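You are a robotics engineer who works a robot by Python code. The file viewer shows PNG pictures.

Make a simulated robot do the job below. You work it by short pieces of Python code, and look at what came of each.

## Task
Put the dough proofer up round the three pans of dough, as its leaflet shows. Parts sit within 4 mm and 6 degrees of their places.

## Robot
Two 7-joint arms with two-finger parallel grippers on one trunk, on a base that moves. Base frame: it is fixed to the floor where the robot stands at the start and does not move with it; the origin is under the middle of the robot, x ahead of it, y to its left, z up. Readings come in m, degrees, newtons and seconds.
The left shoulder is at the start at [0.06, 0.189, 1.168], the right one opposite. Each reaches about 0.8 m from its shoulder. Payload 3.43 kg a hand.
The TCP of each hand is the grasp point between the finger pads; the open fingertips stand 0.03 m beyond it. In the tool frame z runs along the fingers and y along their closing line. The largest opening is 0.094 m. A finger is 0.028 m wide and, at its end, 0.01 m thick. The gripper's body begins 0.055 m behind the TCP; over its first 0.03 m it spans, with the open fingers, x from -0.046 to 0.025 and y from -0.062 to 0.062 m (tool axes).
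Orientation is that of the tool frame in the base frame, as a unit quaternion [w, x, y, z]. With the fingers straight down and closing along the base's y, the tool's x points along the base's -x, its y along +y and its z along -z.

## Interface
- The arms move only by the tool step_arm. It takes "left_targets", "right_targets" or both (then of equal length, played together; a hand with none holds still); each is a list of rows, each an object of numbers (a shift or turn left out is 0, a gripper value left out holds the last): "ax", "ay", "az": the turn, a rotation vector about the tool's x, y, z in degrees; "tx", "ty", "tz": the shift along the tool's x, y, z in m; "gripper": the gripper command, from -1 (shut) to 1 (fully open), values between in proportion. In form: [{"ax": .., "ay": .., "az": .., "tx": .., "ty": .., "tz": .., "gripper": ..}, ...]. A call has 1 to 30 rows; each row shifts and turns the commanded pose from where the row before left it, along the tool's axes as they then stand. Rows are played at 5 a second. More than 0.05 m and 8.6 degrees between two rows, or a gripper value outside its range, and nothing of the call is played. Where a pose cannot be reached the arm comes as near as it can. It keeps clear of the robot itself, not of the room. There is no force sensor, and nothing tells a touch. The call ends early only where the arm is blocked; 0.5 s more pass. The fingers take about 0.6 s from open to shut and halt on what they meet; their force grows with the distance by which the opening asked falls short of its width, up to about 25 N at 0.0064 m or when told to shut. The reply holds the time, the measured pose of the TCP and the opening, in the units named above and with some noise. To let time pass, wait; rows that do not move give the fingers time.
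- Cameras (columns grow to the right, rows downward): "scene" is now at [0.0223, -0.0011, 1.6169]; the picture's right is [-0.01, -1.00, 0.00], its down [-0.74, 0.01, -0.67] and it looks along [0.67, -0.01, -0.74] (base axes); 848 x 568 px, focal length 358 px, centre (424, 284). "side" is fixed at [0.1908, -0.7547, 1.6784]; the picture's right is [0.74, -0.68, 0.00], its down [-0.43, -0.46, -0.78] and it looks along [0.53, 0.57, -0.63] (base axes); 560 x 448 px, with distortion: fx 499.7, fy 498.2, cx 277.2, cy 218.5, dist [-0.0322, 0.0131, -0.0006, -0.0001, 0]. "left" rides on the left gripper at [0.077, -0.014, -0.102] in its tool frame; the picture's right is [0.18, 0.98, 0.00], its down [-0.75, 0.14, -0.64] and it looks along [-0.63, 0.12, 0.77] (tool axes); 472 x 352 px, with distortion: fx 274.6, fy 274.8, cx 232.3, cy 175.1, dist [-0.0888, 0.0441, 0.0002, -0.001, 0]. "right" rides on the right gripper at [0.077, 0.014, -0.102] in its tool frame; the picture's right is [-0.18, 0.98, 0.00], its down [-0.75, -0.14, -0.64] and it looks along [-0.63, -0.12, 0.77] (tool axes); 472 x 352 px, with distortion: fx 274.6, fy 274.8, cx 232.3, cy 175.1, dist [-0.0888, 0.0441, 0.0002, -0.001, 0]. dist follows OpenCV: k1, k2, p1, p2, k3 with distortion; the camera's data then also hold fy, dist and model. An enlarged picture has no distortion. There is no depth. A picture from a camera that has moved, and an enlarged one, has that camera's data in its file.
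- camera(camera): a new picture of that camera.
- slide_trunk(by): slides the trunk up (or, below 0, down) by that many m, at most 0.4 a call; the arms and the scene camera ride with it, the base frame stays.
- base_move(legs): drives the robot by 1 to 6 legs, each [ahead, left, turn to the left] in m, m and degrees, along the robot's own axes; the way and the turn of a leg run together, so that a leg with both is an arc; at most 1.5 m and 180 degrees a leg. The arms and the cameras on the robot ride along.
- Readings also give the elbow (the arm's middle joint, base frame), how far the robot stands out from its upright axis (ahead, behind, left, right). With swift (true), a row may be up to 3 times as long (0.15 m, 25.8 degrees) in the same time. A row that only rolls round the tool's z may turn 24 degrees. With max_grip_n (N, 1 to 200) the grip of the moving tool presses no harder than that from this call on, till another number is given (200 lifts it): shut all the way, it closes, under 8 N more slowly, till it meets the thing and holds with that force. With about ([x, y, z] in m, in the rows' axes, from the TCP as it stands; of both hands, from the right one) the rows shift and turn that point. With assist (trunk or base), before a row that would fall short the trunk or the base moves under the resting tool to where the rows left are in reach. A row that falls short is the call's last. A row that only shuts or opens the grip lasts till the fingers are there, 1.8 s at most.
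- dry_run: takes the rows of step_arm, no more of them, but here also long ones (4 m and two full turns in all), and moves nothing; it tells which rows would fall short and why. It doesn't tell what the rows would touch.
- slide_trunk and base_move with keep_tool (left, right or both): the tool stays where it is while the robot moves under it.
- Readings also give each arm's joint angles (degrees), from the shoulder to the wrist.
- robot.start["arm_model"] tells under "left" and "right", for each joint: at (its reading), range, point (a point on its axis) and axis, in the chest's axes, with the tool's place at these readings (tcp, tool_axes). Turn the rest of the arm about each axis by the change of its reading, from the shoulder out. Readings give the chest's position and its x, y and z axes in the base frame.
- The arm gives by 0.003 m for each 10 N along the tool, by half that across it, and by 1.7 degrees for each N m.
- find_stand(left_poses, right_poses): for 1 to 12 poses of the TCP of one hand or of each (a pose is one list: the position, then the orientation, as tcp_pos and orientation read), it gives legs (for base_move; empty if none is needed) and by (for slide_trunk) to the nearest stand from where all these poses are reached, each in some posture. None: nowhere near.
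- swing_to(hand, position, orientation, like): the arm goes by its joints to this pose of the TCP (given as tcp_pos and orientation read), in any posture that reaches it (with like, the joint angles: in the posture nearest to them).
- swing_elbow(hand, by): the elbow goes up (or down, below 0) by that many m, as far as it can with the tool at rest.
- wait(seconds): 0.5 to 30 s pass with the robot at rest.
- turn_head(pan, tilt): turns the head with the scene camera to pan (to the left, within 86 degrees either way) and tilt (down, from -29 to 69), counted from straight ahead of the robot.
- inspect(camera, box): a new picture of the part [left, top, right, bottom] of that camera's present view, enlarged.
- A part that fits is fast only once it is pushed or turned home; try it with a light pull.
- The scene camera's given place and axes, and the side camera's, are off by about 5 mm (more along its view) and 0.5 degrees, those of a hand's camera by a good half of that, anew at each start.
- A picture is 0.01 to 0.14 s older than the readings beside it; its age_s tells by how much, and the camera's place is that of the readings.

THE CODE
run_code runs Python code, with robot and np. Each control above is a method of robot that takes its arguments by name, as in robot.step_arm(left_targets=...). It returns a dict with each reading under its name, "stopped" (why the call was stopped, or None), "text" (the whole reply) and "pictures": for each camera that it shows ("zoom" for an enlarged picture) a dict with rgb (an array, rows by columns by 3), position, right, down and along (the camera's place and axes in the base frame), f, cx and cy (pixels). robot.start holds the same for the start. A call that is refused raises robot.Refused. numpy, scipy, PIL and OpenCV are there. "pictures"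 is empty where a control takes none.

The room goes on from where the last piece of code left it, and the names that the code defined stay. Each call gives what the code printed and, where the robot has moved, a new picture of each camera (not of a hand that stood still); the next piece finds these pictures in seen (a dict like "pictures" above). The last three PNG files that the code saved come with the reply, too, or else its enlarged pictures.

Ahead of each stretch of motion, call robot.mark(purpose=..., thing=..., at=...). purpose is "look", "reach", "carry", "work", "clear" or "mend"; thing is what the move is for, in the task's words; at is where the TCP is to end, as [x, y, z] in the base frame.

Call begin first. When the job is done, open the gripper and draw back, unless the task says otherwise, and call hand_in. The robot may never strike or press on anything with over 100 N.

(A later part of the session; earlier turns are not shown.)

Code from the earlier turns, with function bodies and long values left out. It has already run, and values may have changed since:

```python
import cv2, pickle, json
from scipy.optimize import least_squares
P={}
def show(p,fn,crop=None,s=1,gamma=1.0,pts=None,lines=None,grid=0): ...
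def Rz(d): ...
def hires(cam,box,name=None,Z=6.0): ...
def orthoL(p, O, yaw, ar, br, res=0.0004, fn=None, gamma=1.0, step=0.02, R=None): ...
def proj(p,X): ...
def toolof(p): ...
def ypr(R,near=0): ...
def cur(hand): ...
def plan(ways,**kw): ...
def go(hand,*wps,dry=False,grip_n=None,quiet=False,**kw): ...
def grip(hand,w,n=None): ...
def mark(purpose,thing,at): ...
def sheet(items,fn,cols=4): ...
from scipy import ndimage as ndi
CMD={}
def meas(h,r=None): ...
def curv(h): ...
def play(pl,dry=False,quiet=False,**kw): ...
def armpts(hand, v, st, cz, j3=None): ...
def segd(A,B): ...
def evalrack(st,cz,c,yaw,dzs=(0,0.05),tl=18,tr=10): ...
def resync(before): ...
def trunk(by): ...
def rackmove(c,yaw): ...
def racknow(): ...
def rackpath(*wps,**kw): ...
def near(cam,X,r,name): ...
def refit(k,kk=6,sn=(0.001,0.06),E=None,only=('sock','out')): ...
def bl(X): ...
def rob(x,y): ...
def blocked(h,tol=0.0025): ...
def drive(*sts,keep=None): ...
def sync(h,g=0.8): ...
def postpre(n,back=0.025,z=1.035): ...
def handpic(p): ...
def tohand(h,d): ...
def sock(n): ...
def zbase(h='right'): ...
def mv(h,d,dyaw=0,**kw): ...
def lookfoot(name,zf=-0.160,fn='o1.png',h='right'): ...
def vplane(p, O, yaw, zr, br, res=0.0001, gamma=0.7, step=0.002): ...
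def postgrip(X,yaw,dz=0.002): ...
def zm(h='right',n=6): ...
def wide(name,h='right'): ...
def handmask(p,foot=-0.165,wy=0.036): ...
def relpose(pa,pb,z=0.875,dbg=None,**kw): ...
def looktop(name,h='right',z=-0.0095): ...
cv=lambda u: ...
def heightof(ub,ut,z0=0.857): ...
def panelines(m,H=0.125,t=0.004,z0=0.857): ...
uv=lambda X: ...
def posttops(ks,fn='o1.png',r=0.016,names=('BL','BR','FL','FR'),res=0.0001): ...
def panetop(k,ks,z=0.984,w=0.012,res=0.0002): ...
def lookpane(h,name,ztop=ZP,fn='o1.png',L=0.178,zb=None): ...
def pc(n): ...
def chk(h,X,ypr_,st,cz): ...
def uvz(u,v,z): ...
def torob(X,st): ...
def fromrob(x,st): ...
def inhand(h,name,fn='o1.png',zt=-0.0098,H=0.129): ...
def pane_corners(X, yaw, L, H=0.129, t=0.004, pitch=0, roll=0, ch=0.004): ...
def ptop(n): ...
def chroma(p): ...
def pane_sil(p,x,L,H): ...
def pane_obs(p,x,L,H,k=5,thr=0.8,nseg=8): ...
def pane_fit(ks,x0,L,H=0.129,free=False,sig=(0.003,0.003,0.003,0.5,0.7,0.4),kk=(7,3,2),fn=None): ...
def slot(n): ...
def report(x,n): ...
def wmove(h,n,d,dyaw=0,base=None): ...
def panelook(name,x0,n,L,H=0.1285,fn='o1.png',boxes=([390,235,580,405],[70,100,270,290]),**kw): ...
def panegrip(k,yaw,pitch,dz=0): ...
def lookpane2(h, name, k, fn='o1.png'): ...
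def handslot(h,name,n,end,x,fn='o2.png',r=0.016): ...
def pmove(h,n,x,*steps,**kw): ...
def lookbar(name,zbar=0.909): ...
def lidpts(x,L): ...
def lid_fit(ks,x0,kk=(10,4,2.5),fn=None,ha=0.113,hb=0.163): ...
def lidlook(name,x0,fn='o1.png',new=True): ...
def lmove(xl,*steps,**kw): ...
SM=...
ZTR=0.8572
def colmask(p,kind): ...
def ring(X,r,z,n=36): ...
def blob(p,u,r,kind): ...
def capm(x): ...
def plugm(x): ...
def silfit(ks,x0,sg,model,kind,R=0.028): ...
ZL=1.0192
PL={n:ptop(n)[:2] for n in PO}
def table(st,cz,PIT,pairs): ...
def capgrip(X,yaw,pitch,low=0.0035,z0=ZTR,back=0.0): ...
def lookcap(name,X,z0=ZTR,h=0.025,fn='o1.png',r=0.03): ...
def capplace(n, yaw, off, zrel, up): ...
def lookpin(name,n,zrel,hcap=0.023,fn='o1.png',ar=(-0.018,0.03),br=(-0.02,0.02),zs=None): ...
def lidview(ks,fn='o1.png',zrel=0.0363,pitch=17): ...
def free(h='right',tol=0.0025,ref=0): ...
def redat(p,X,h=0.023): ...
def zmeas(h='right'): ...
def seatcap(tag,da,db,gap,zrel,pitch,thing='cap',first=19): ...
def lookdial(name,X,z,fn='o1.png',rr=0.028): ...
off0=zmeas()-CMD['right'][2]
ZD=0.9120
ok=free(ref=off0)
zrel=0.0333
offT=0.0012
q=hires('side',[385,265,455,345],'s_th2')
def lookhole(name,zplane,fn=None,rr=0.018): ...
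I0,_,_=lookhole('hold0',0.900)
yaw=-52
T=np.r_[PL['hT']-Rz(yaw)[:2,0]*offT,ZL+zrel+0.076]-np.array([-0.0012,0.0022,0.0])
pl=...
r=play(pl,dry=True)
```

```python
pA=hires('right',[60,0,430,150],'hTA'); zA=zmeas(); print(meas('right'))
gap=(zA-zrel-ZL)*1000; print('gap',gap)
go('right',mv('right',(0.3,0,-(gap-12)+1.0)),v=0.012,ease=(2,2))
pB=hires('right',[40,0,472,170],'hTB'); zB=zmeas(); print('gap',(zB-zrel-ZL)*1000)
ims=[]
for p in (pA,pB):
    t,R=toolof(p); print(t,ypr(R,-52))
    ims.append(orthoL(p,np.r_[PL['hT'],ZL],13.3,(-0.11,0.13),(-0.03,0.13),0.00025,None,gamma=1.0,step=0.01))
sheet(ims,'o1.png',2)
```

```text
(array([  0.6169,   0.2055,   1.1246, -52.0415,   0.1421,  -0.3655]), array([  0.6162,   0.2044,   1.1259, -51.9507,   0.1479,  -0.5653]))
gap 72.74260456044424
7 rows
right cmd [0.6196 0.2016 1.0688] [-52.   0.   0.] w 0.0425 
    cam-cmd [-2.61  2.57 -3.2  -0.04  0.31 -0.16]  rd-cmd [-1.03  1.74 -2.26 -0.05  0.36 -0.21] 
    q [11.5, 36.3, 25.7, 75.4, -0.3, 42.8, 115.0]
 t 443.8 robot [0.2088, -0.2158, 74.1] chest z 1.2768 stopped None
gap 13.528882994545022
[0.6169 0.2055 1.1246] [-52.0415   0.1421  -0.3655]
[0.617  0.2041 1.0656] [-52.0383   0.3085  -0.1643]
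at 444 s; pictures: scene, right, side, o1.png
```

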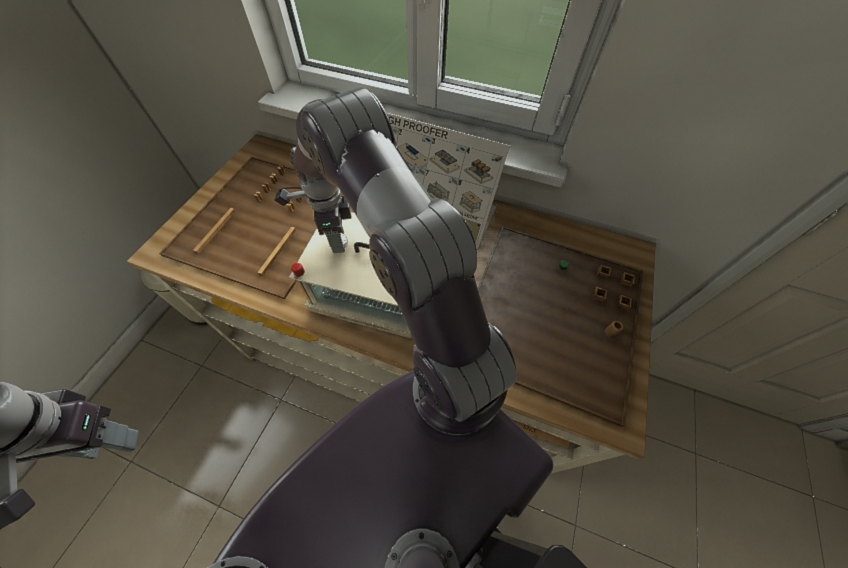

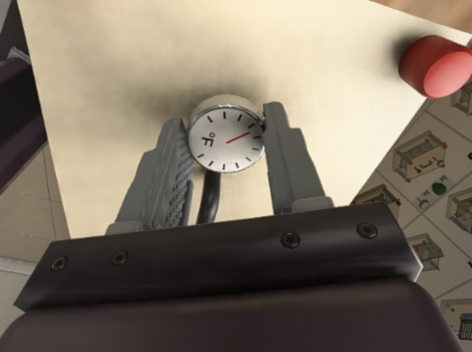

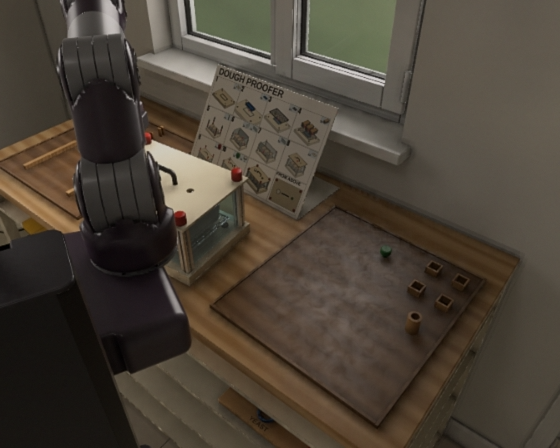

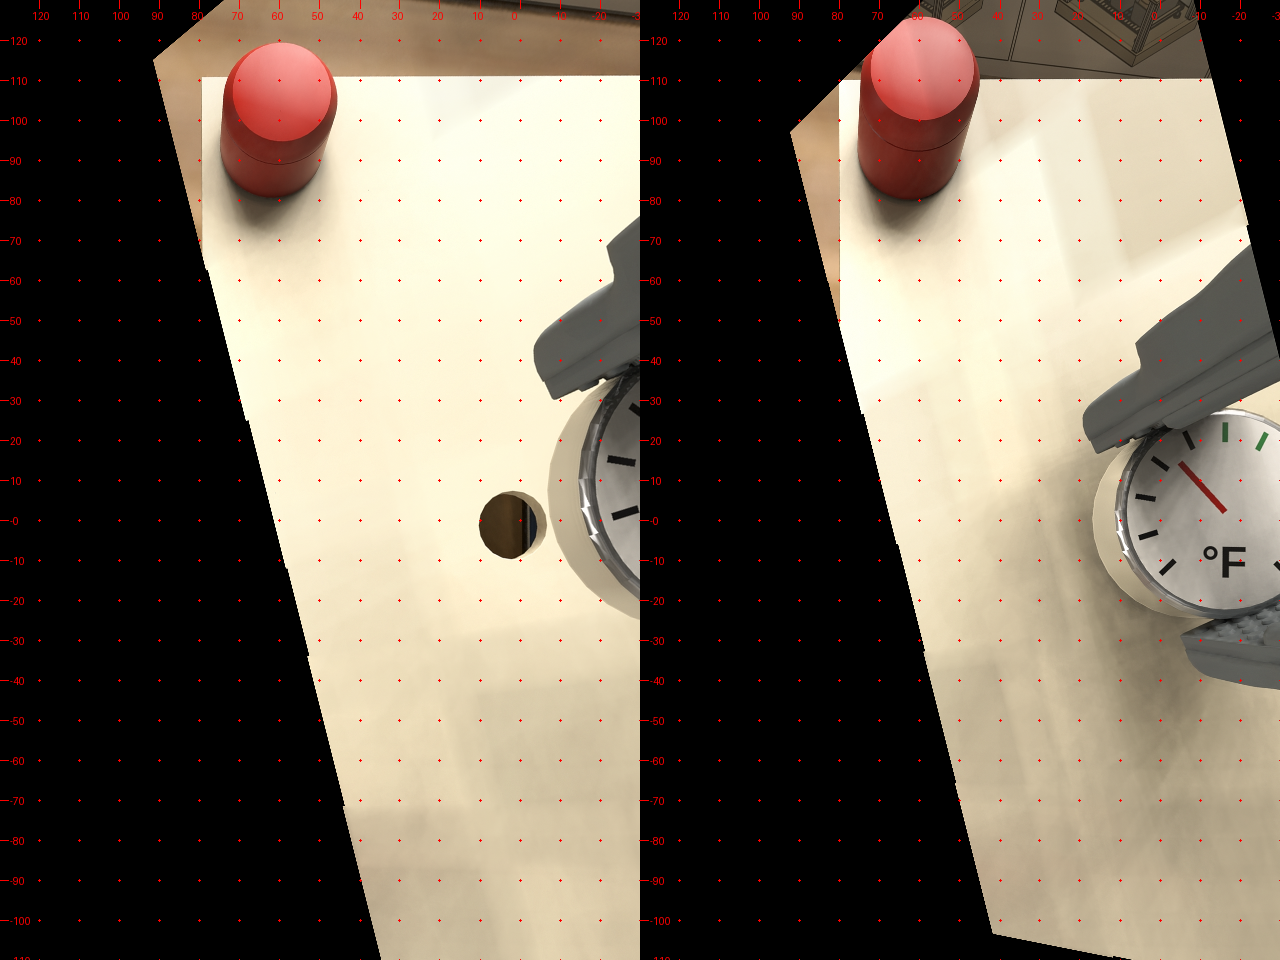

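```python
pB2=hires('right',[0,0,130,240],'hTB2')
def lidedges(p,z,segs):
    out={}
    for nm,(kind,val,lo,hi) in segs.items():
        pts=[]
        for s in np.linspace(lo,hi,15):
            d=np.linspace(-0.004,0.004,161)+val
            L=np.c_[d,np.full_like(d,s)] if kind=='a' else np.c_[np.full_like(d,s),d]
            W=np.c_[PL['hT']+L@Rz(13.3)[:2,:2].T,np.full(len(d),z)]
            u=proj(p,W); g=cv2.cvtColor(p['rgb'],cv2.COLOR_RGB2GRAY).astype(np.float32)
            v=ndi.map_coordinates(g,[u[:,1],u[:,0]],order=1,cval=0)
            if v.min()<3: continue
            gr=np.abs(np.gradient(ndi.gaussian_filter1d(v,2))); k=np.argmax(gr); pts.append((s,d[k]))
        pts=np.array(pts)
        if len(pts)>3:
            c=np.polyfit(pts[:,0],pts[:,1],1); out[nm]=(len(pts),round(np.polyval(c,0.0 if kind=='a' else 0.07)*1000,2),round(np.degrees(c[0]),2),round(np.std(np.polyval(c,pts[:,0])-pts[:,1])*1000,2))
    return out
segs={'back':('a',0.1105,-0.03,0.04),'front':('a',-0.113,-0.03,0.03),'left':('b',0.0795,0.055,0.085)}
for nm,p in (('A',pA),('B',pB),('B2',pB2)):
    t,R=toolof(p); D=t+R@np.array([-0.00125,-0.0003,0.0213]); 
    print(nm,'dial',(Rz(-13.3)[:2,:2]@(D[:2]-PL['hT'])*1000).round(2),'z',t[2].round(4),'cam',(Rz(-13.3)[:2,:2]@(p['position'][:2]-PL['hT'])*1000).round(1),ypr(R,-52).round(2),lidedges(p,ZL,segs))
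sheet([orthoL(p,np.r_[PL['hT'],ZL],13.3,(-0.13,0.13),(-0.08,0.1),0.0004,None,step=0.01) for p in (pA,pB,pB2)],'o1.png',3)
```

```text
A dial [-1.36  1.54] z 1.1246 cam [-20.1  79.4] [-52.04   0.14  -0.37] {'back': (15, np.float64(111.12), np.float64(-0.22), np.float64(0.01)), 'front': (15, np.float64(-113.14), np.float64(-0.28), np.float64(0.01))}
B dial [-1.42  0.11] z 1.0656 cam [-20.7  78.1] [-52.04   0.31  -0.16] {'back': (11, np.float64(110.43), np.float64(-0.21), np.float64(0.02)), 'left': (12, np.float64(80.17), np.float64(0.15), np.float64(0.01))}
B2 dial [-1.42  0.11] z 1.0656 cam [-20.7  78.1] [-52.04   0.31  -0.16] {'front': (15, np.float64(-113.47), np.float64(-0.24), np.float64(0.01))}
at 444 s; pictures: o1.png
```

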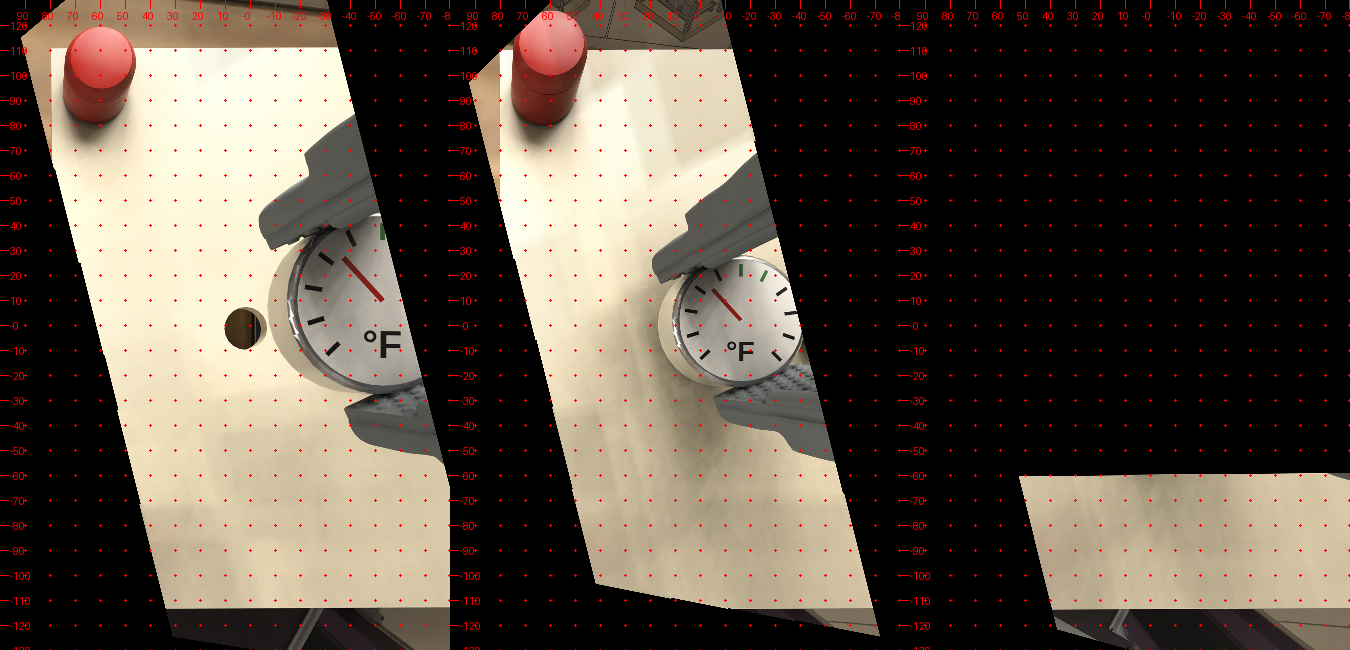

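```python
sg={'left':('b',0.0795,0.085,0.108)}
print(lidedges(pA,ZL,sg),lidedges(pB,ZL,sg))
def holefit(p,c0,z,r0=0.0085,angs=None):
    g=cv2.cvtColor(p['rgb'],cv2.COLOR_RGB2GRAY).astype(np.float32); pts=[]
    for an in (angs if angs is not None else range(0,360,6)):
        e=Rz(an)[:2,0]; d=np.linspace(r0-0.0014,r0+0.0014,81); u=proj(p,np.c_[np.array(c0)+d[:,None]*e,np.full(81,z)])
        v=ndi.gaussian_filter1d(ndi.map_coordinates(g,[u[:,1],u[:,0]],order=1),2); top=v[-8:].mean(); gr=np.gradient(v)
        pk=[k for k in range(3,78) if gr[k]>=gr[k-1] and gr[k]>gr[k+1] and gr[k]>0.25]
        if pk: pts.append(np.array(c0)+d[pk[-1]]*e)
    pts=np.array(pts); o=least_squares(lambda x:np.linalg.norm(pts-x[:2],axis=1)-x[2],np.r_[c0,r0],loss='soft_l1',f_scale=0.0001,x_scale=0.001)
    return o.x,len(pts),np.median(np.abs(o.fun))
x,n,e=holefit(pA,PL['hT']+Rz(13.3)[:2,:2]@np.array([-0.0011,0.0019]),ZL); print((Rz(-13.3)[:2,:2]@(x[:2]-PL['hT'])*1000).round(2),x[2]*2000,n,e)
```

```text
{'left': (15, np.float64(79.49), np.float64(0.3), np.float64(0.02))} {'left': (13, np.float64(80.53), np.float64(-2.21), np.float64(1.66))}
[-1.15  1.89] 16.97631686993608 60 3.2622546168036524e-05
at 444 s; pictures: none, as the robot has not moved
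```

```python
def dialoff(tag):
    p=hires('right',[300,0,472,170],tag); p2=hires('right',[0,20,90,200],tag+'f')
    e=lidedges(p,ZL,segs); f=lidedges(p2,ZL,segs); t,R=toolof(p); D=t+R@np.array([-0.00125,-0.0003,0.0213])
    d=Rz(-13.3)[:2,:2]@(D[:2]-PL['hT'])*1000; cam=Rz(-13.3)[:2,:2]@(p['position'][:2]-PL['hT'])*1000
    w=e['back'][1]-f['front'][1]; s=224/w; H=(p['position'][2]-ZL)*1000
    mid=cam[0]+((e['back'][1]+f['front'][1])/2-cam[0])*s; left=cam[1]+(e['left'][1]-cam[1])*s
    v=np.array([mid-0.14,left-77.5])-d; hv=Rz(13.3-CMD['right'][3])[:2,:2]@v
    print('hole from dial axis, hand frame',hv.round(2),'dial over lid %.1f'%((t[2]-ZL-zrel)*1000+H*(s-1)),'tilt',ypr(R,-52)[1:].round(2)); return hv
go('right',mv('right',(-2.3,0.85,-3.0)),v=0.003,ease=(0,0))
hv=dialoff('hTC')
```

```text
2 rows
right cmd [0.6189 0.2039 1.0658] [-52.   0.   0.] w 0.0425 
    cam-cmd [-1.39  3.18 -3.34  0.14  0.36 -0.16]  rd-cmd [-0.88  0.91 -2.56 -0.05  0.36 -0.21] 
    q [11.3, 37.1, 25.6, 74.7, -0.3, 42.8, 115.2]
 t 444.5 robot [0.2088, -0.2158, 74.1] chest z 1.2768 stopped None
hole from dial axis, hand frame [-0.22 -0.24] dial over lid 9.5 tilt [ 0.36 -0.16]
at 445 s; pictures: scene, right, side, 3956_zoom.png, 3957_zoom.png, 3958_zoom.png
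```

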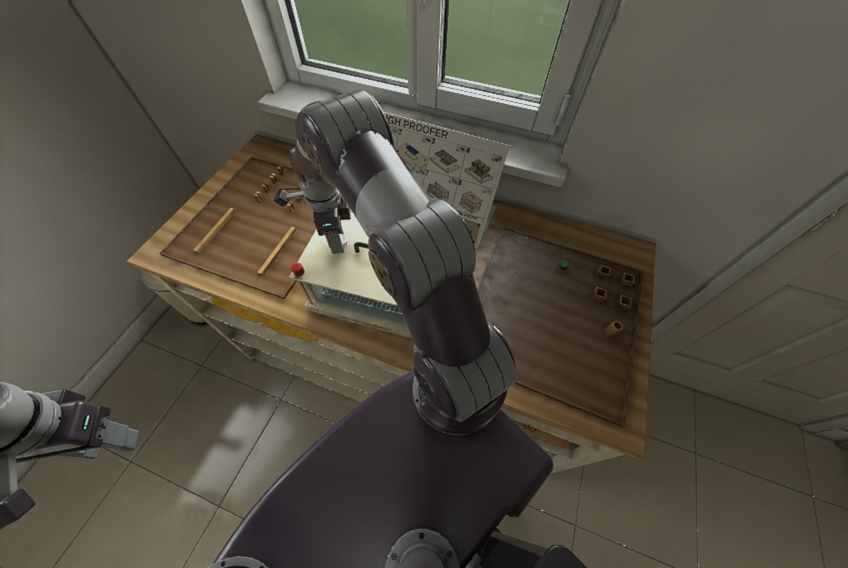

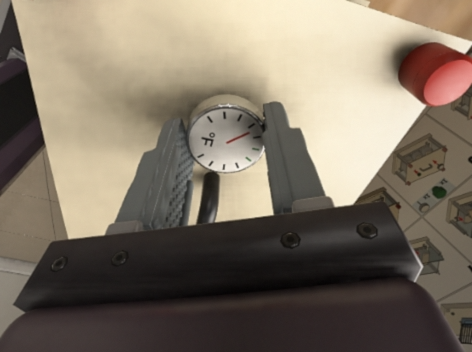

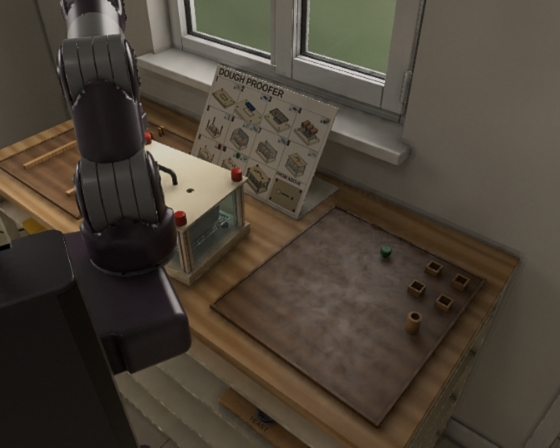

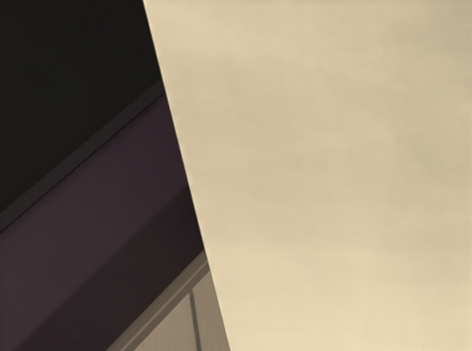

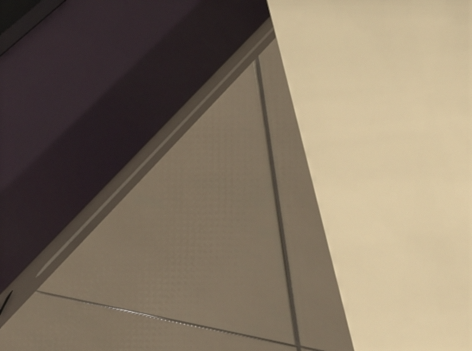

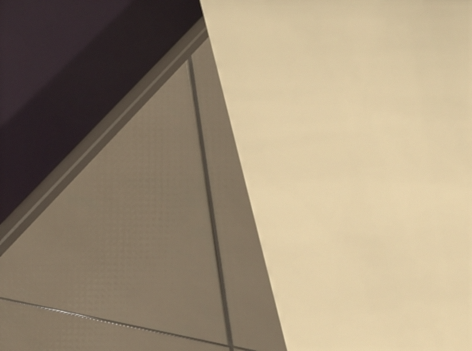

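```python
c=CMD['right'].copy(); mark('work','thermometer',(c[0],c[1],ZL+zrel))
go('right',mv('right',(-0.2,-0.2,-11.0)),v=0.003,ease=(0,1))
hv=dialoff('hTD'); p=lookdial('the',cur('right')[0],zmeas()-0.0213,rr=0.036,fn='o2.png')
```

```text
5 rows
right cmd [0.6186 0.2039 1.0548] [-52.   0.   0.] w 0.0425 
    cam-cmd [-1.11  2.03 -2.36  0.06  0.39 -0.26]  rd-cmd [-0.4   1.97 -0.76 -0.05  0.36 -0.21] 
    q [11.4, 38.3, 26.0, 74.2, -0.3, 41.7, 115.1]
 t 445.8 robot [0.2088, -0.2158, 74.1] chest z 1.2768 stopped None
hole from dial axis, hand frame [-1.82 -0.33] dial over lid -0.9 tilt [ 0.39 -0.26]
TCP z over the plane 21.300000000000097 expected [0. 0.]
at 446 s; pictures: scene, right, side, o2.png
```

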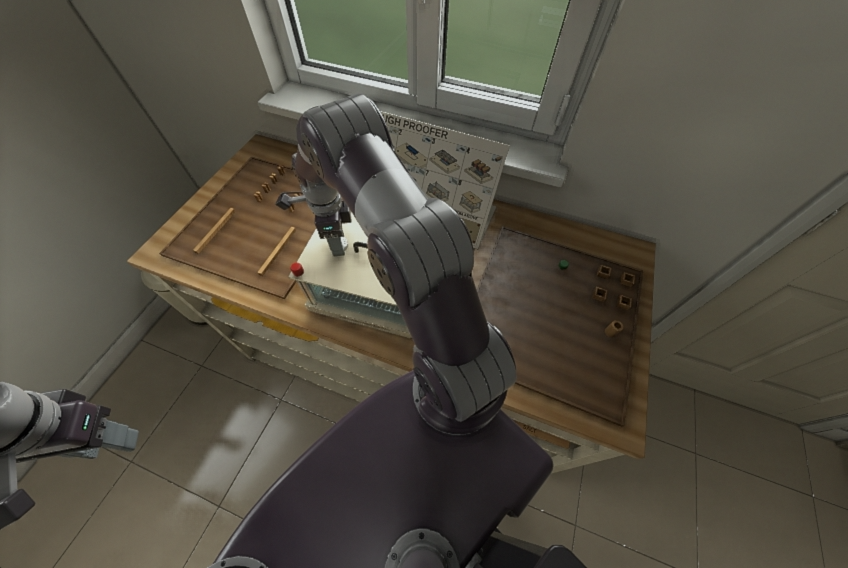

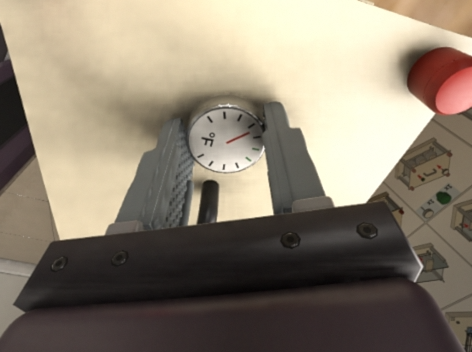

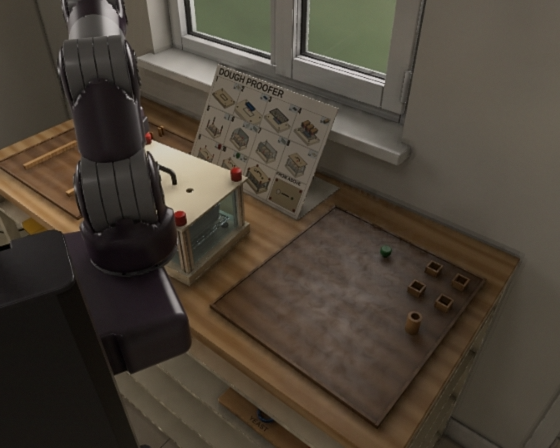

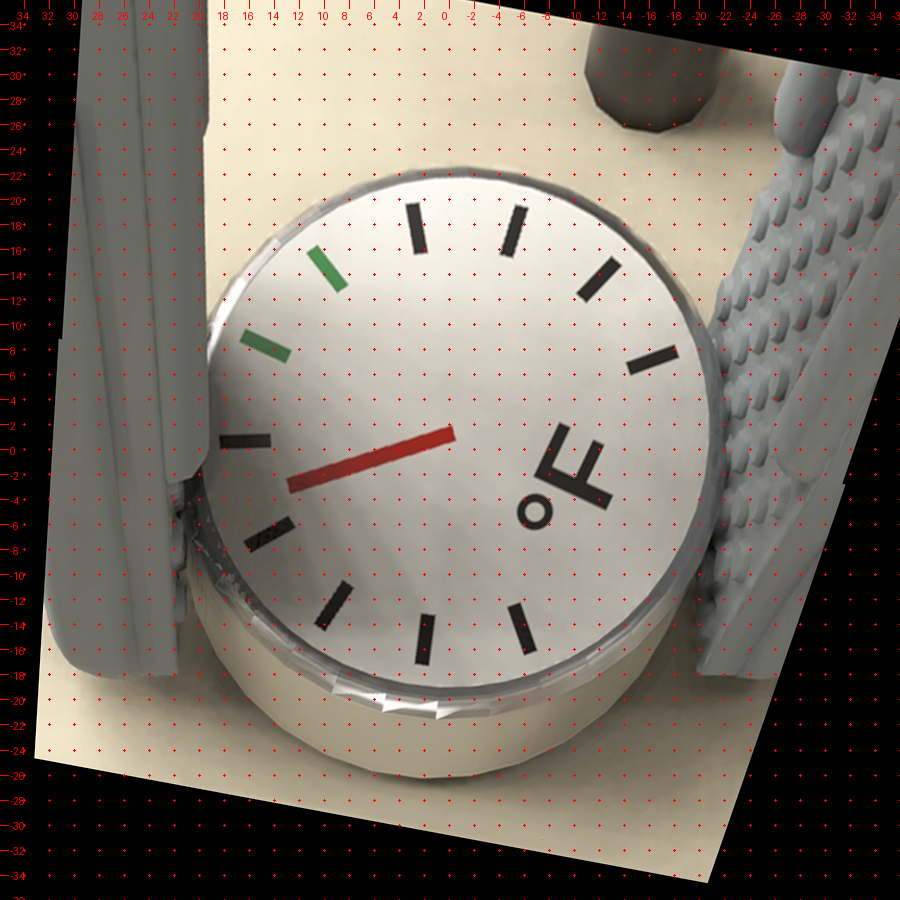

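```python
for k in ('hTC','hTD'):
    print(k,lidedges(P[k],ZL,segs),lidedges(P[k+'f'],ZL,segs),lidedges(P[k],ZL,{'left':('b',0.0795,0.05,0.072)}))
    t,R=toolof(P[k]); D=t+R@np.array([-0.00125,-0.0003,0.0213]); print((Rz(-13.3)[:2,:2]@(D[:2]-PL['hT'])*1000).round(2))
sheet([orthoL(P[k],np.r_[PL['hT'],ZL],13.3,(0.03,0.13),(0.02,0.1),0.00012,None,step=0.004) for k in ('hTC','hTD')],'o1.png',2)
```

```text
hTC {'back': (10, np.float64(111.98), np.float64(-0.4), np.float64(0.01)), 'left': (15, np.float64(80.45), np.float64(0.34), np.float64(0.02))} {'front': (15, np.float64(-112.74), np.float64(-0.46), np.float64(0.02))} {'left': (15, np.float64(80.46), np.float64(0.35), np.float64(0.02))}
[-0.27  2.85]
hTD {'back': (8, np.float64(111.25), np.float64(-0.48), np.float64(0.02)), 'left': (15, np.float64(80.76), np.float64(0.27), np.float64(0.01))} {'front': (13, np.float64(-114.01), np.float64(-0.25), np.float64(0.02))} {'left': (15, np.float64(80.76), np.float64(0.31), np.float64(0.02))}
[-0.56  1.74]
at 446 s; pictures: o1.png
```

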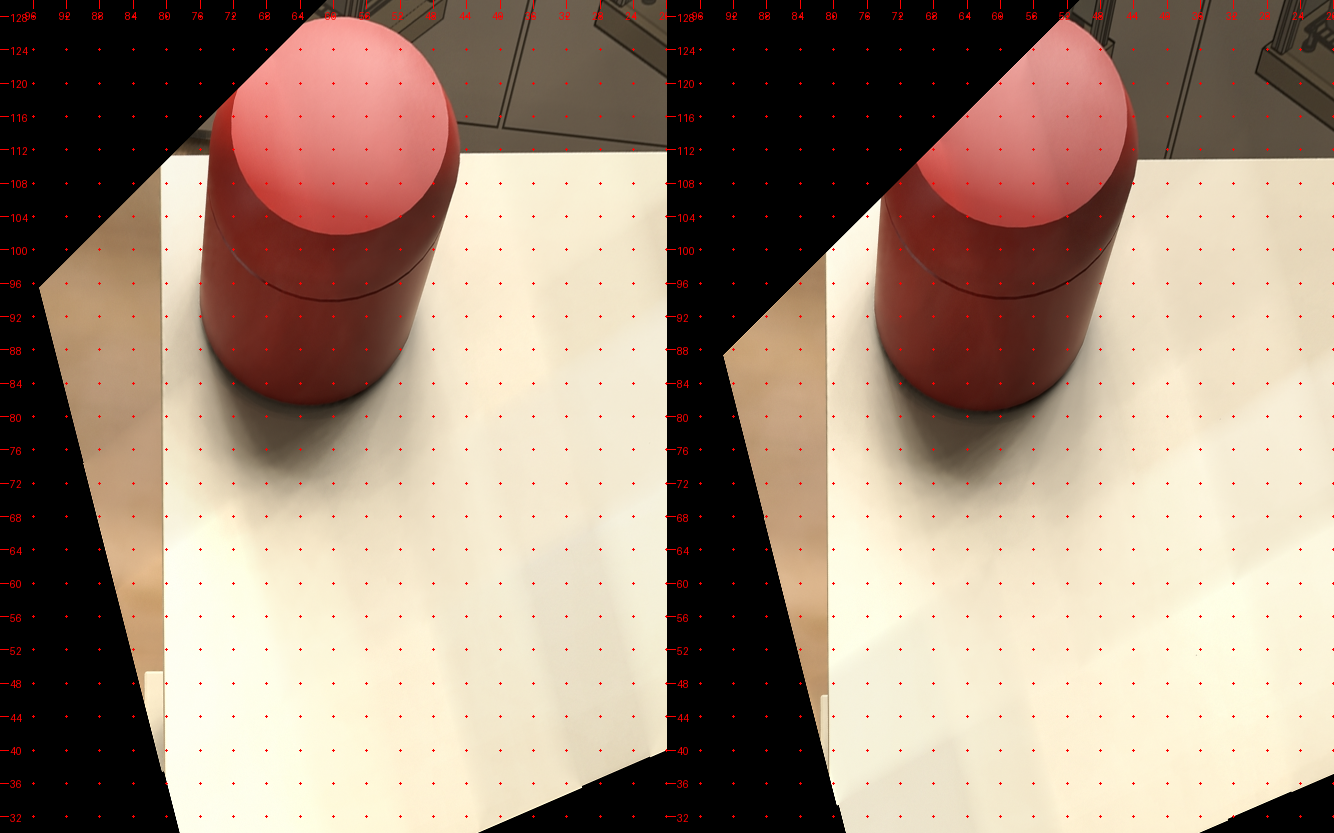

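```python
off=-0.003
go('right',mv('right',(0,0,-4.7)),v=0.003,ease=(0,1),quiet=True)
z1=zmeas(); print('press %.0f N'%((z1-CMD['right'][2]-off)/0.0003)); dialoff('hTE'); wide('thsb')
up=(z1-off-CMD['right'][2])*1000+3.2; print(up)
go('right',mv('right',(0,0,up)),v=0.004,ease=(0,1),quiet=True)
z2=zmeas(); print('pull: hand rose %.1f of 3.2'%((z2-z1)*1000)); dialoff('hTF'); wide('thsc')
ims=[]
for k in ('thsb','thsc'):
    q=handpic(P[k]); ims.append(orthoL(q,np.array([0,0,-zrel]),0,(-0.04,0.05),(-0.1,0.1),0.00016,None,gamma=1.0,step=0.004,R=np.eye(3)))
sheet(ims,'o1.png',1)
```

```text
press 17 N
hole from dial axis, hand frame [-1.66 -0.09] dial over lid -1.6 tilt [0.22 0.26]
8.408166797193935
pull: hand rose 3.6 of 3.2
hole from dial axis, hand frame [-1.3   0.53] dial over lid 2.1 tilt [ 0.46 -0.18]
at 447 s; pictures: scene, right, side, o1.png
```

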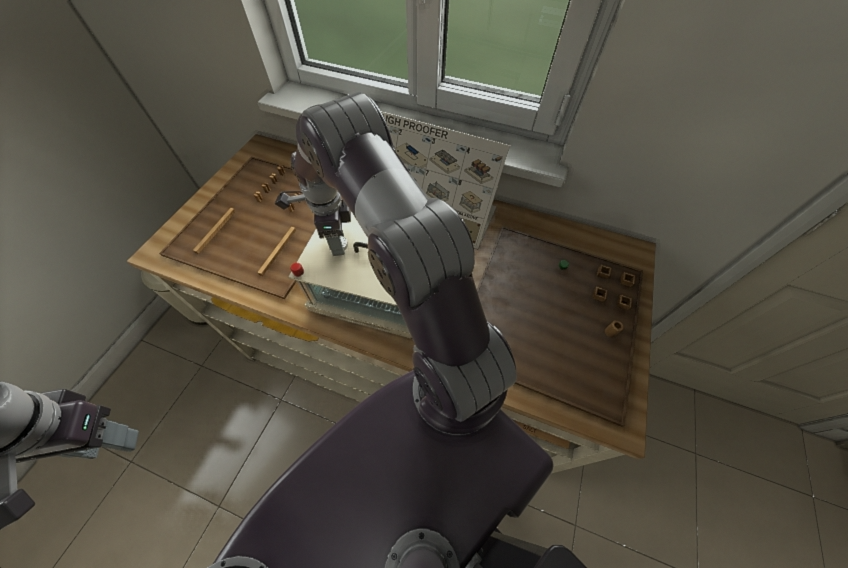

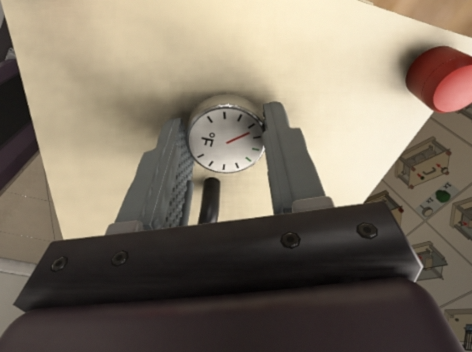

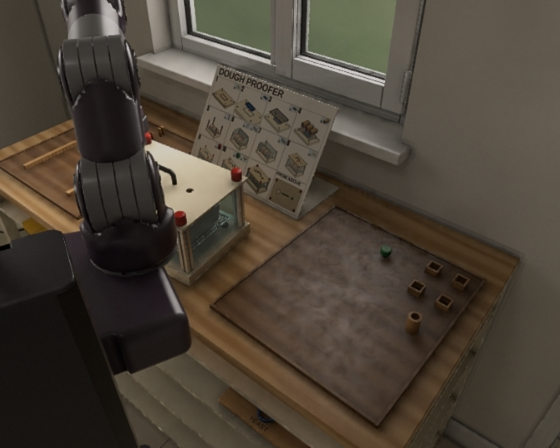

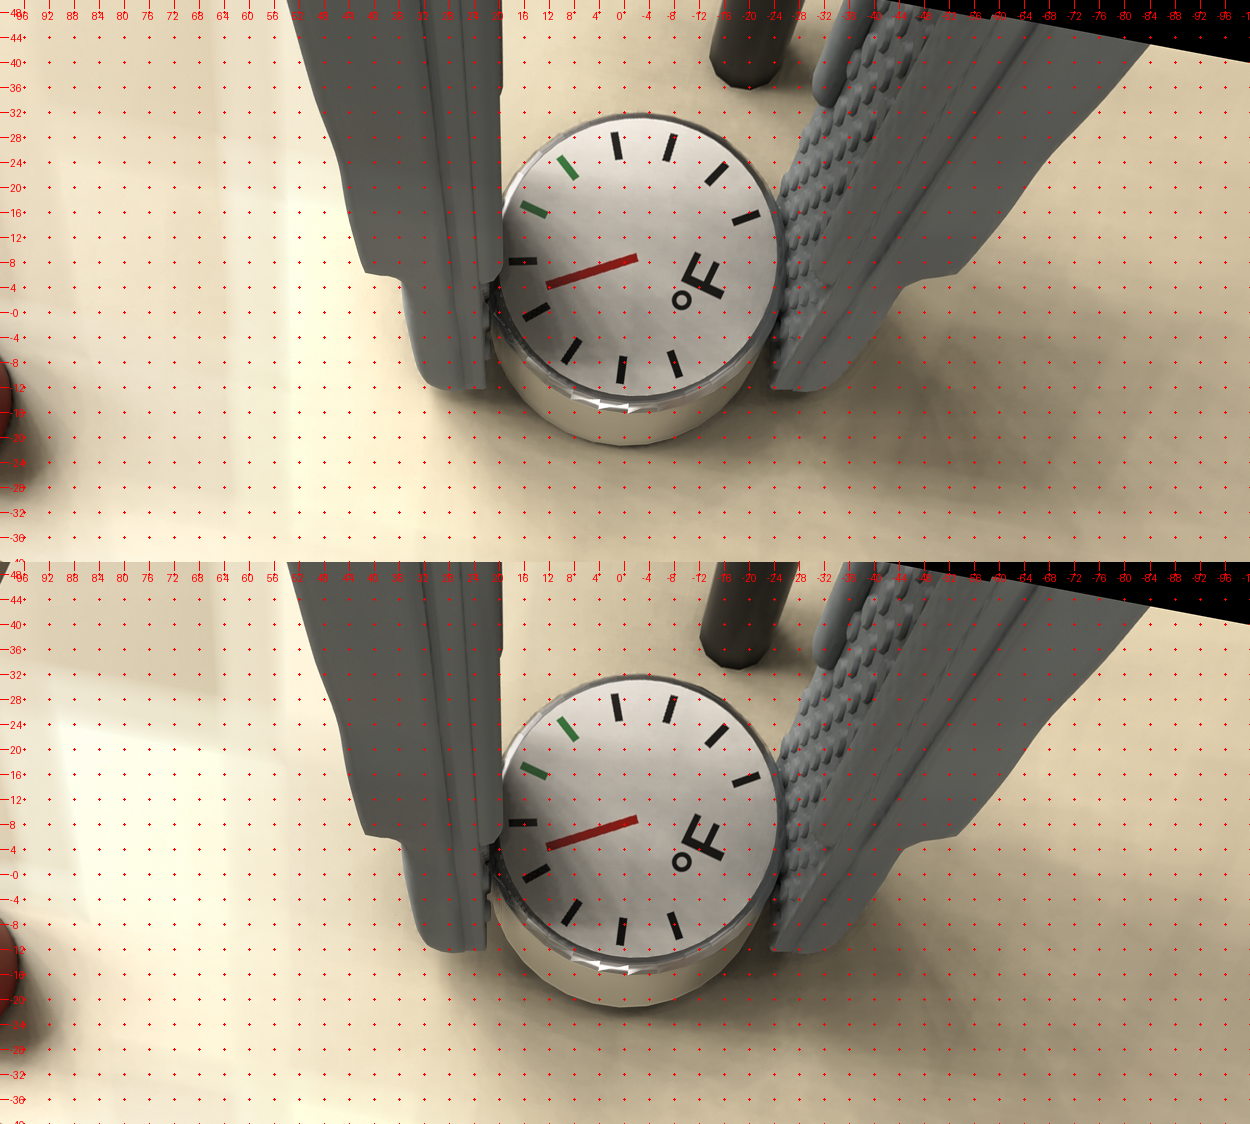

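```python
z0=CMD['right'][2]
go('right',mv('right',(0,0,8.5)),v=0.005,ease=(0,0),quiet=True)
dialoff('hTG'); offf=zmeas()-CMD['right'][2]; print('free offset',offf*1000)
go('right',mv('right',(-0.3,0.1,-12.0)),mv('right',(-0.3,0.1,-21.3)),v=0.004,blend=0.001,ease=(0,1),quiet=True)
z1=zmeas(); print('press %.0f N'%((z1-CMD['right'][2]-off)/0.0003)); dialoff('hTH'); wide('thsd')
up=(z1-off-CMD['right'][2])*1000+2.8; print(up)
go('right',mv('right',(0,0,up)),v=0.004,ease=(0,1),quiet=True)
z2=zmeas(); print('pull: hand rose %.1f of 2.8'%((z2-z1)*1000)); dialoff('hTI'); wide('thse')
ims=[]
for k in ('thsd','thse'):
    q=handpic(P[k]); ims.append(orthoL(q,np.array([0,0,-zrel]),0,(-0.04,0.05),(-0.1,0.1),0.00016,None,gamma=1.0,step=0.004,R=np.eye(3)))
sheet(ims,'o1.png',1)
```

```text
hole from dial axis, hand frame [ 0.09 -0.98] dial over lid 11.5 tilt [ 0.26 -0.13]
free offset -1.522855762642994
press 25 N
hole from dial axis, hand frame [-1.89  0.27] dial over lid -3.8 tilt [0.27 0.15]
10.348022919681153
pull: hand rose 4.1 of 2.8
hole from dial axis, hand frame [-1.73 -0.41] dial over lid 0.1 tilt [ 0.29 -0.33]
at 451 s; pictures: scene, side, o1.png
```

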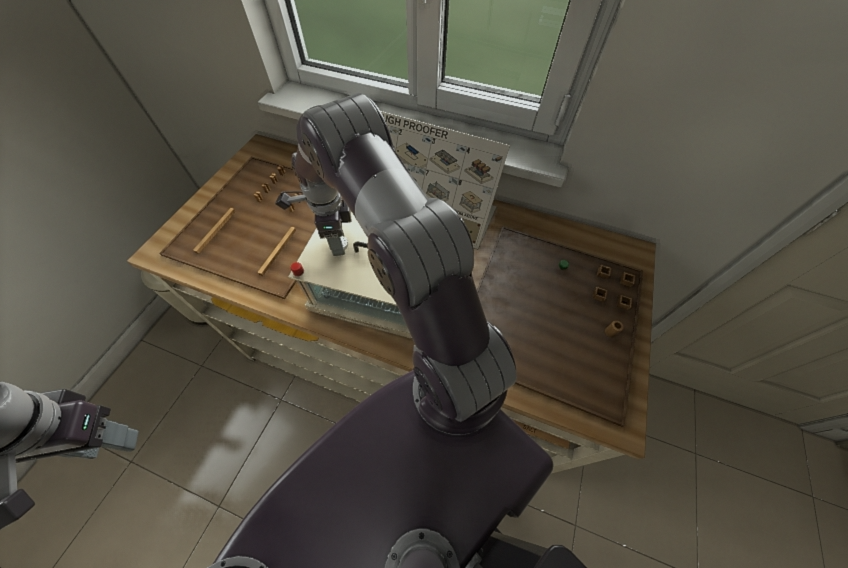

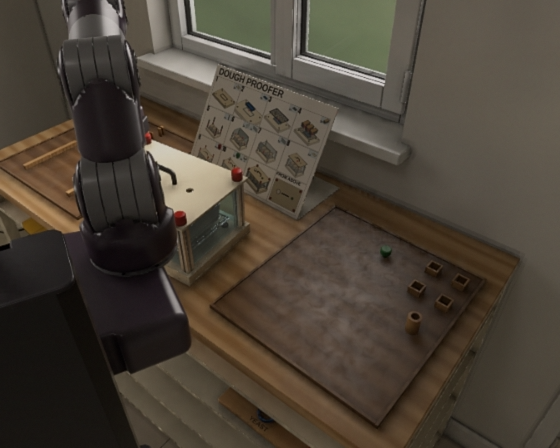

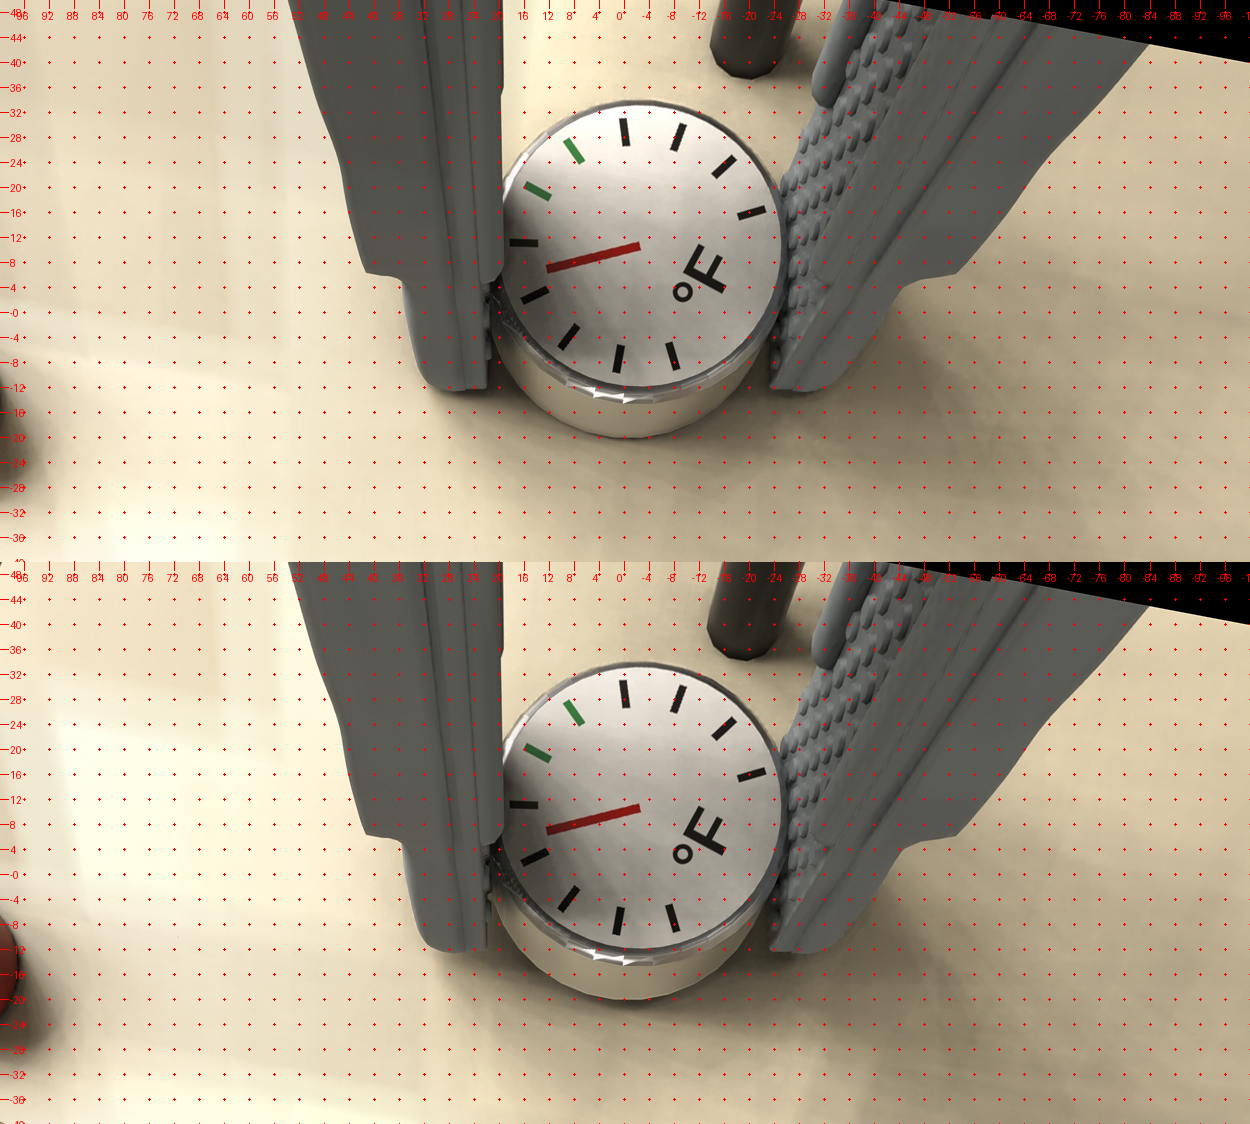

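```python
go('right',mv('right',(0.2,0,-4.0),dyaw=3.0),v=0.003,ease=(0,0),quiet=True)
dialoff('hTJ')
c=CMD['right'].copy(); mark('clear','thermometer',(c[0],c[1],1.12))
grip('right',0.056)
wide('thsf')
q=hires('side',[365,232,405,272],'s_pl'); d=np.r_[SM['plug'],0]-q['position']; az=np.degrees(np.arctan2(d[1],d[0])); print(az,(q['position'][2]-0.87)/np.hypot(*d[:2]))
I1=vplane(q,np.r_[SM['plug'],ZTR],az,(-0.015,0.045),(-0.025,0.025),0.00008,gamma=0.6,step=0.002)
ims=[I1]
for k in ('c3sb',):
    q=P[k]; d=np.r_[SM['plug'],0]-q['position']; az=np.degrees(np.arctan2(d[1],d[0])); print(az,(q['position'][2]-0.87)/np.hypot(*d[:2]),proj(q,np.r_[SM['plug'],ZTR]))
    ims.append(vplane(q,np.r_[SM['plug'],ZTR],az,(-0.015,0.045),(-0.025,0.025),0.00008,gamma=0.6,step=0.002))
sheet(ims,'o1.png',2)
```

```text
hole from dial axis, hand frame [-1.48 -0.15] dial over lid -3.6 tilt [ 0.37 -0.32]
right cmd [0.6186 0.2041 1.052 ] [-49.   0.   0.] w 0.0563 
    cam-cmd [-0.11  0.94 -2.93  0.14  0.36 -0.39]  rd-cmd [ 0.08  1.23 -0.41  0.08  0.29 -0.37] 
    q [11.5, 38.7, 26.0, 74.0, -0.3, 41.7, 111.8]
 t 452.1 robot [0.2088, -0.2158, 74.1] chest z 1.2777 stopped None
30.73384141642703 0.9018986510840199
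-45.794229913608376 0.6750770949064561 [[ 32.5437 992.6813]]
at 452 s; pictures: scene, right, side, o1.png
```

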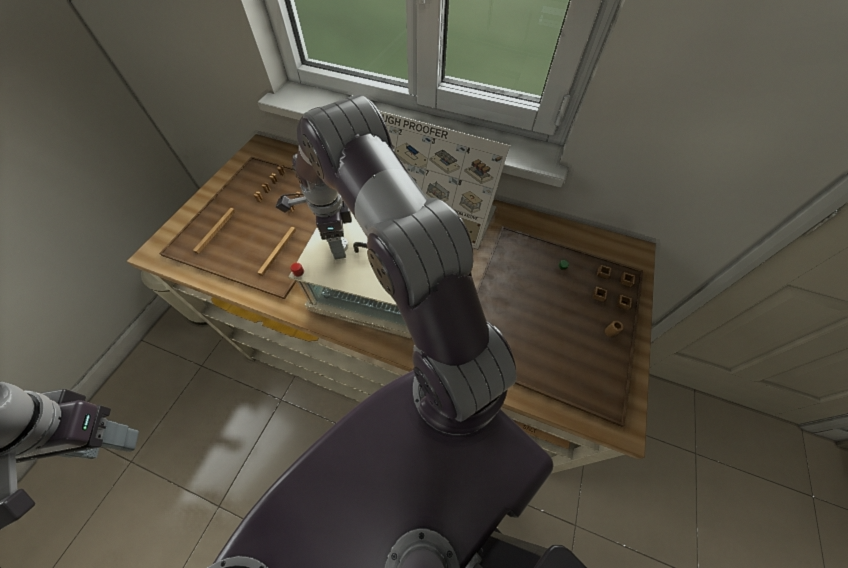

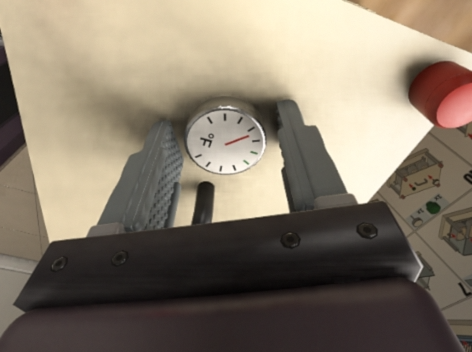

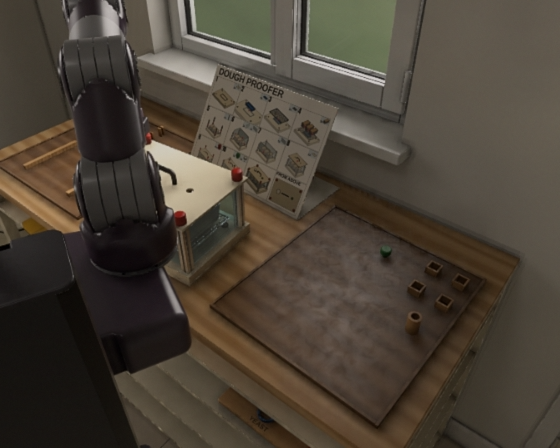

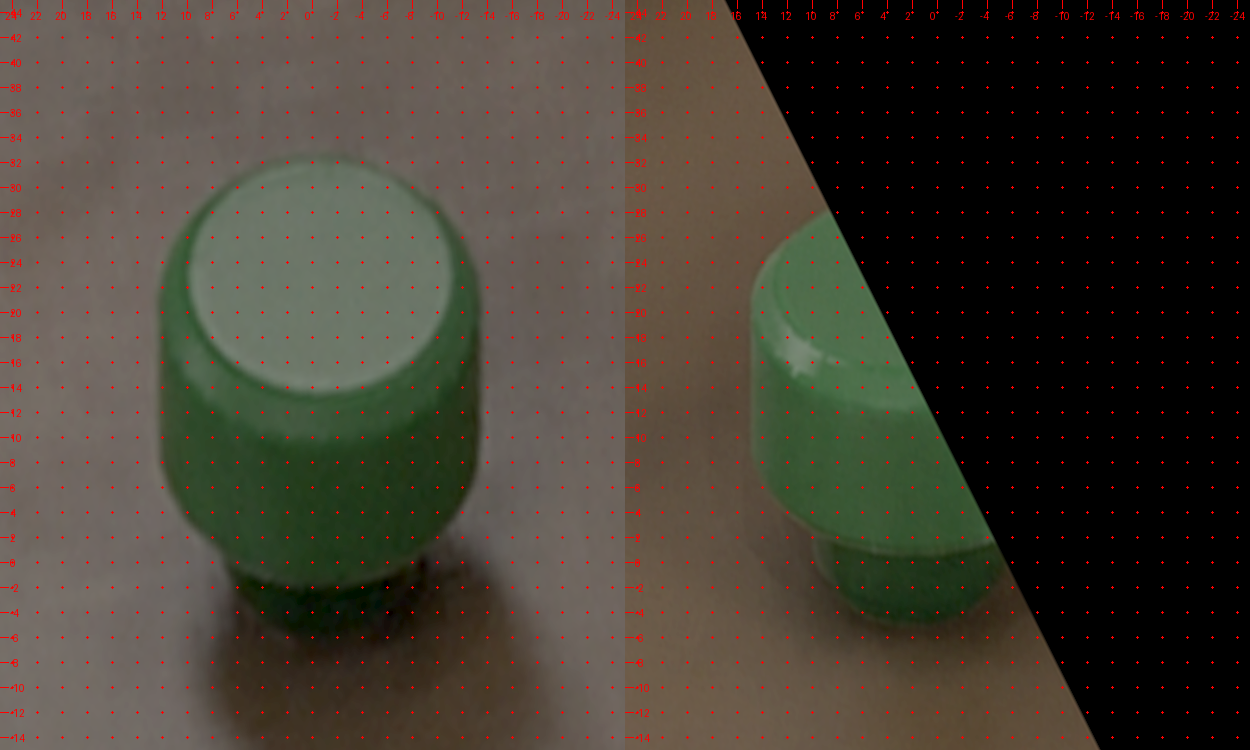

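```python
yaw,pitch=-45,4; ZK=ZTR+0.0098
G=capgrip(SM['plug'],yaw,pitch,low=0.0018,z0=ZK); pre=G-Rz(yaw)[:,0]*0.003+[0,0,0.048]; print(G,pre)
c=CMD['right'].copy()
pl=plan({'right':[(c[0],c[1],1.122,-49,0,0,0.056),(0.75,-0.10,1.122,-47,2,0,0.044),(0.925,-0.272,1.01,yaw,pitch,0,0.040),(*pre,yaw,pitch,0,0.040)]},v=0.04,blend=[0.02,0.06,0.04])
r=play(pl,dry=True); print(pl['right'][1][:,[0,1,2,3,6]].round(3))
if 'every row' in r['text']:
    mark('reach','plug',G); play(pl); p=lookcap('pla',SM['plug'],h=0.023)
```

```text
[ 0.9602 -0.2956  0.8997] [ 0.9581 -0.2935  0.9477]
21 rows; dry: every row is in reach
[[  0.619   0.204   1.065 -49.      0.056]
 [  0.619   0.204   1.092 -49.      0.056]
 [  0.625   0.189   1.122 -48.899   0.055]
 [  0.641   0.152   1.122 -48.661   0.054]
 [  0.657   0.116   1.122 -48.422   0.053]
 [  0.672   0.08    1.122 -48.183   0.051]
 [  0.688   0.044   1.122 -47.944   0.05 ]
 [  0.704   0.007   1.122 -47.705   0.048]
 [  0.719  -0.029   1.122 -47.466   0.047]
 [  0.736  -0.065   1.121 -47.223   0.045]
 [  0.756  -0.099   1.115 -46.955   0.044]
 [  0.779  -0.128   1.103 -46.669   0.043]
 [  0.805  -0.154   1.087 -46.376   0.043]
 [  0.83   -0.179   1.071 -46.083   0.042]
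 [  0.856  -0.204   1.054 -45.789   0.042]
 [  0.882  -0.229   1.038 -45.496   0.041]
 [  0.907  -0.254   1.021 -45.209   0.04 ]
 [  0.93   -0.275   0.997 -45.028   0.04 ]
 [  0.945  -0.285   0.973 -45.      0.04 ]
 [  0.954  -0.291   0.956 -45.      0.04 ]
 [  0.958  -0.294   0.948 -45.      0.04 ]]
21 rows
right cmd [ 0.9581 -0.2935  0.9477] [-45.   4.   0.] w 0.0411 
    cam-cmd [-1.94  2.17  0.84 -0.14  0.12 -0.2 ]  rd-cmd [-2.02  0.9   2.1  -0.06 -0.06 -0.23] 
    q [82.2, 72.5, 13.7, 43.3, -3.5, 47.3, 39.4]
 t 457.3 robot [0.2088, -0.2158, 74.1] chest z 1.2779 stopped None
TCP z over the floor 91.96990239377256 expected [ 7.3264 -0.1488]
at 457 s; pictures: scene, right, side, o1.png
```

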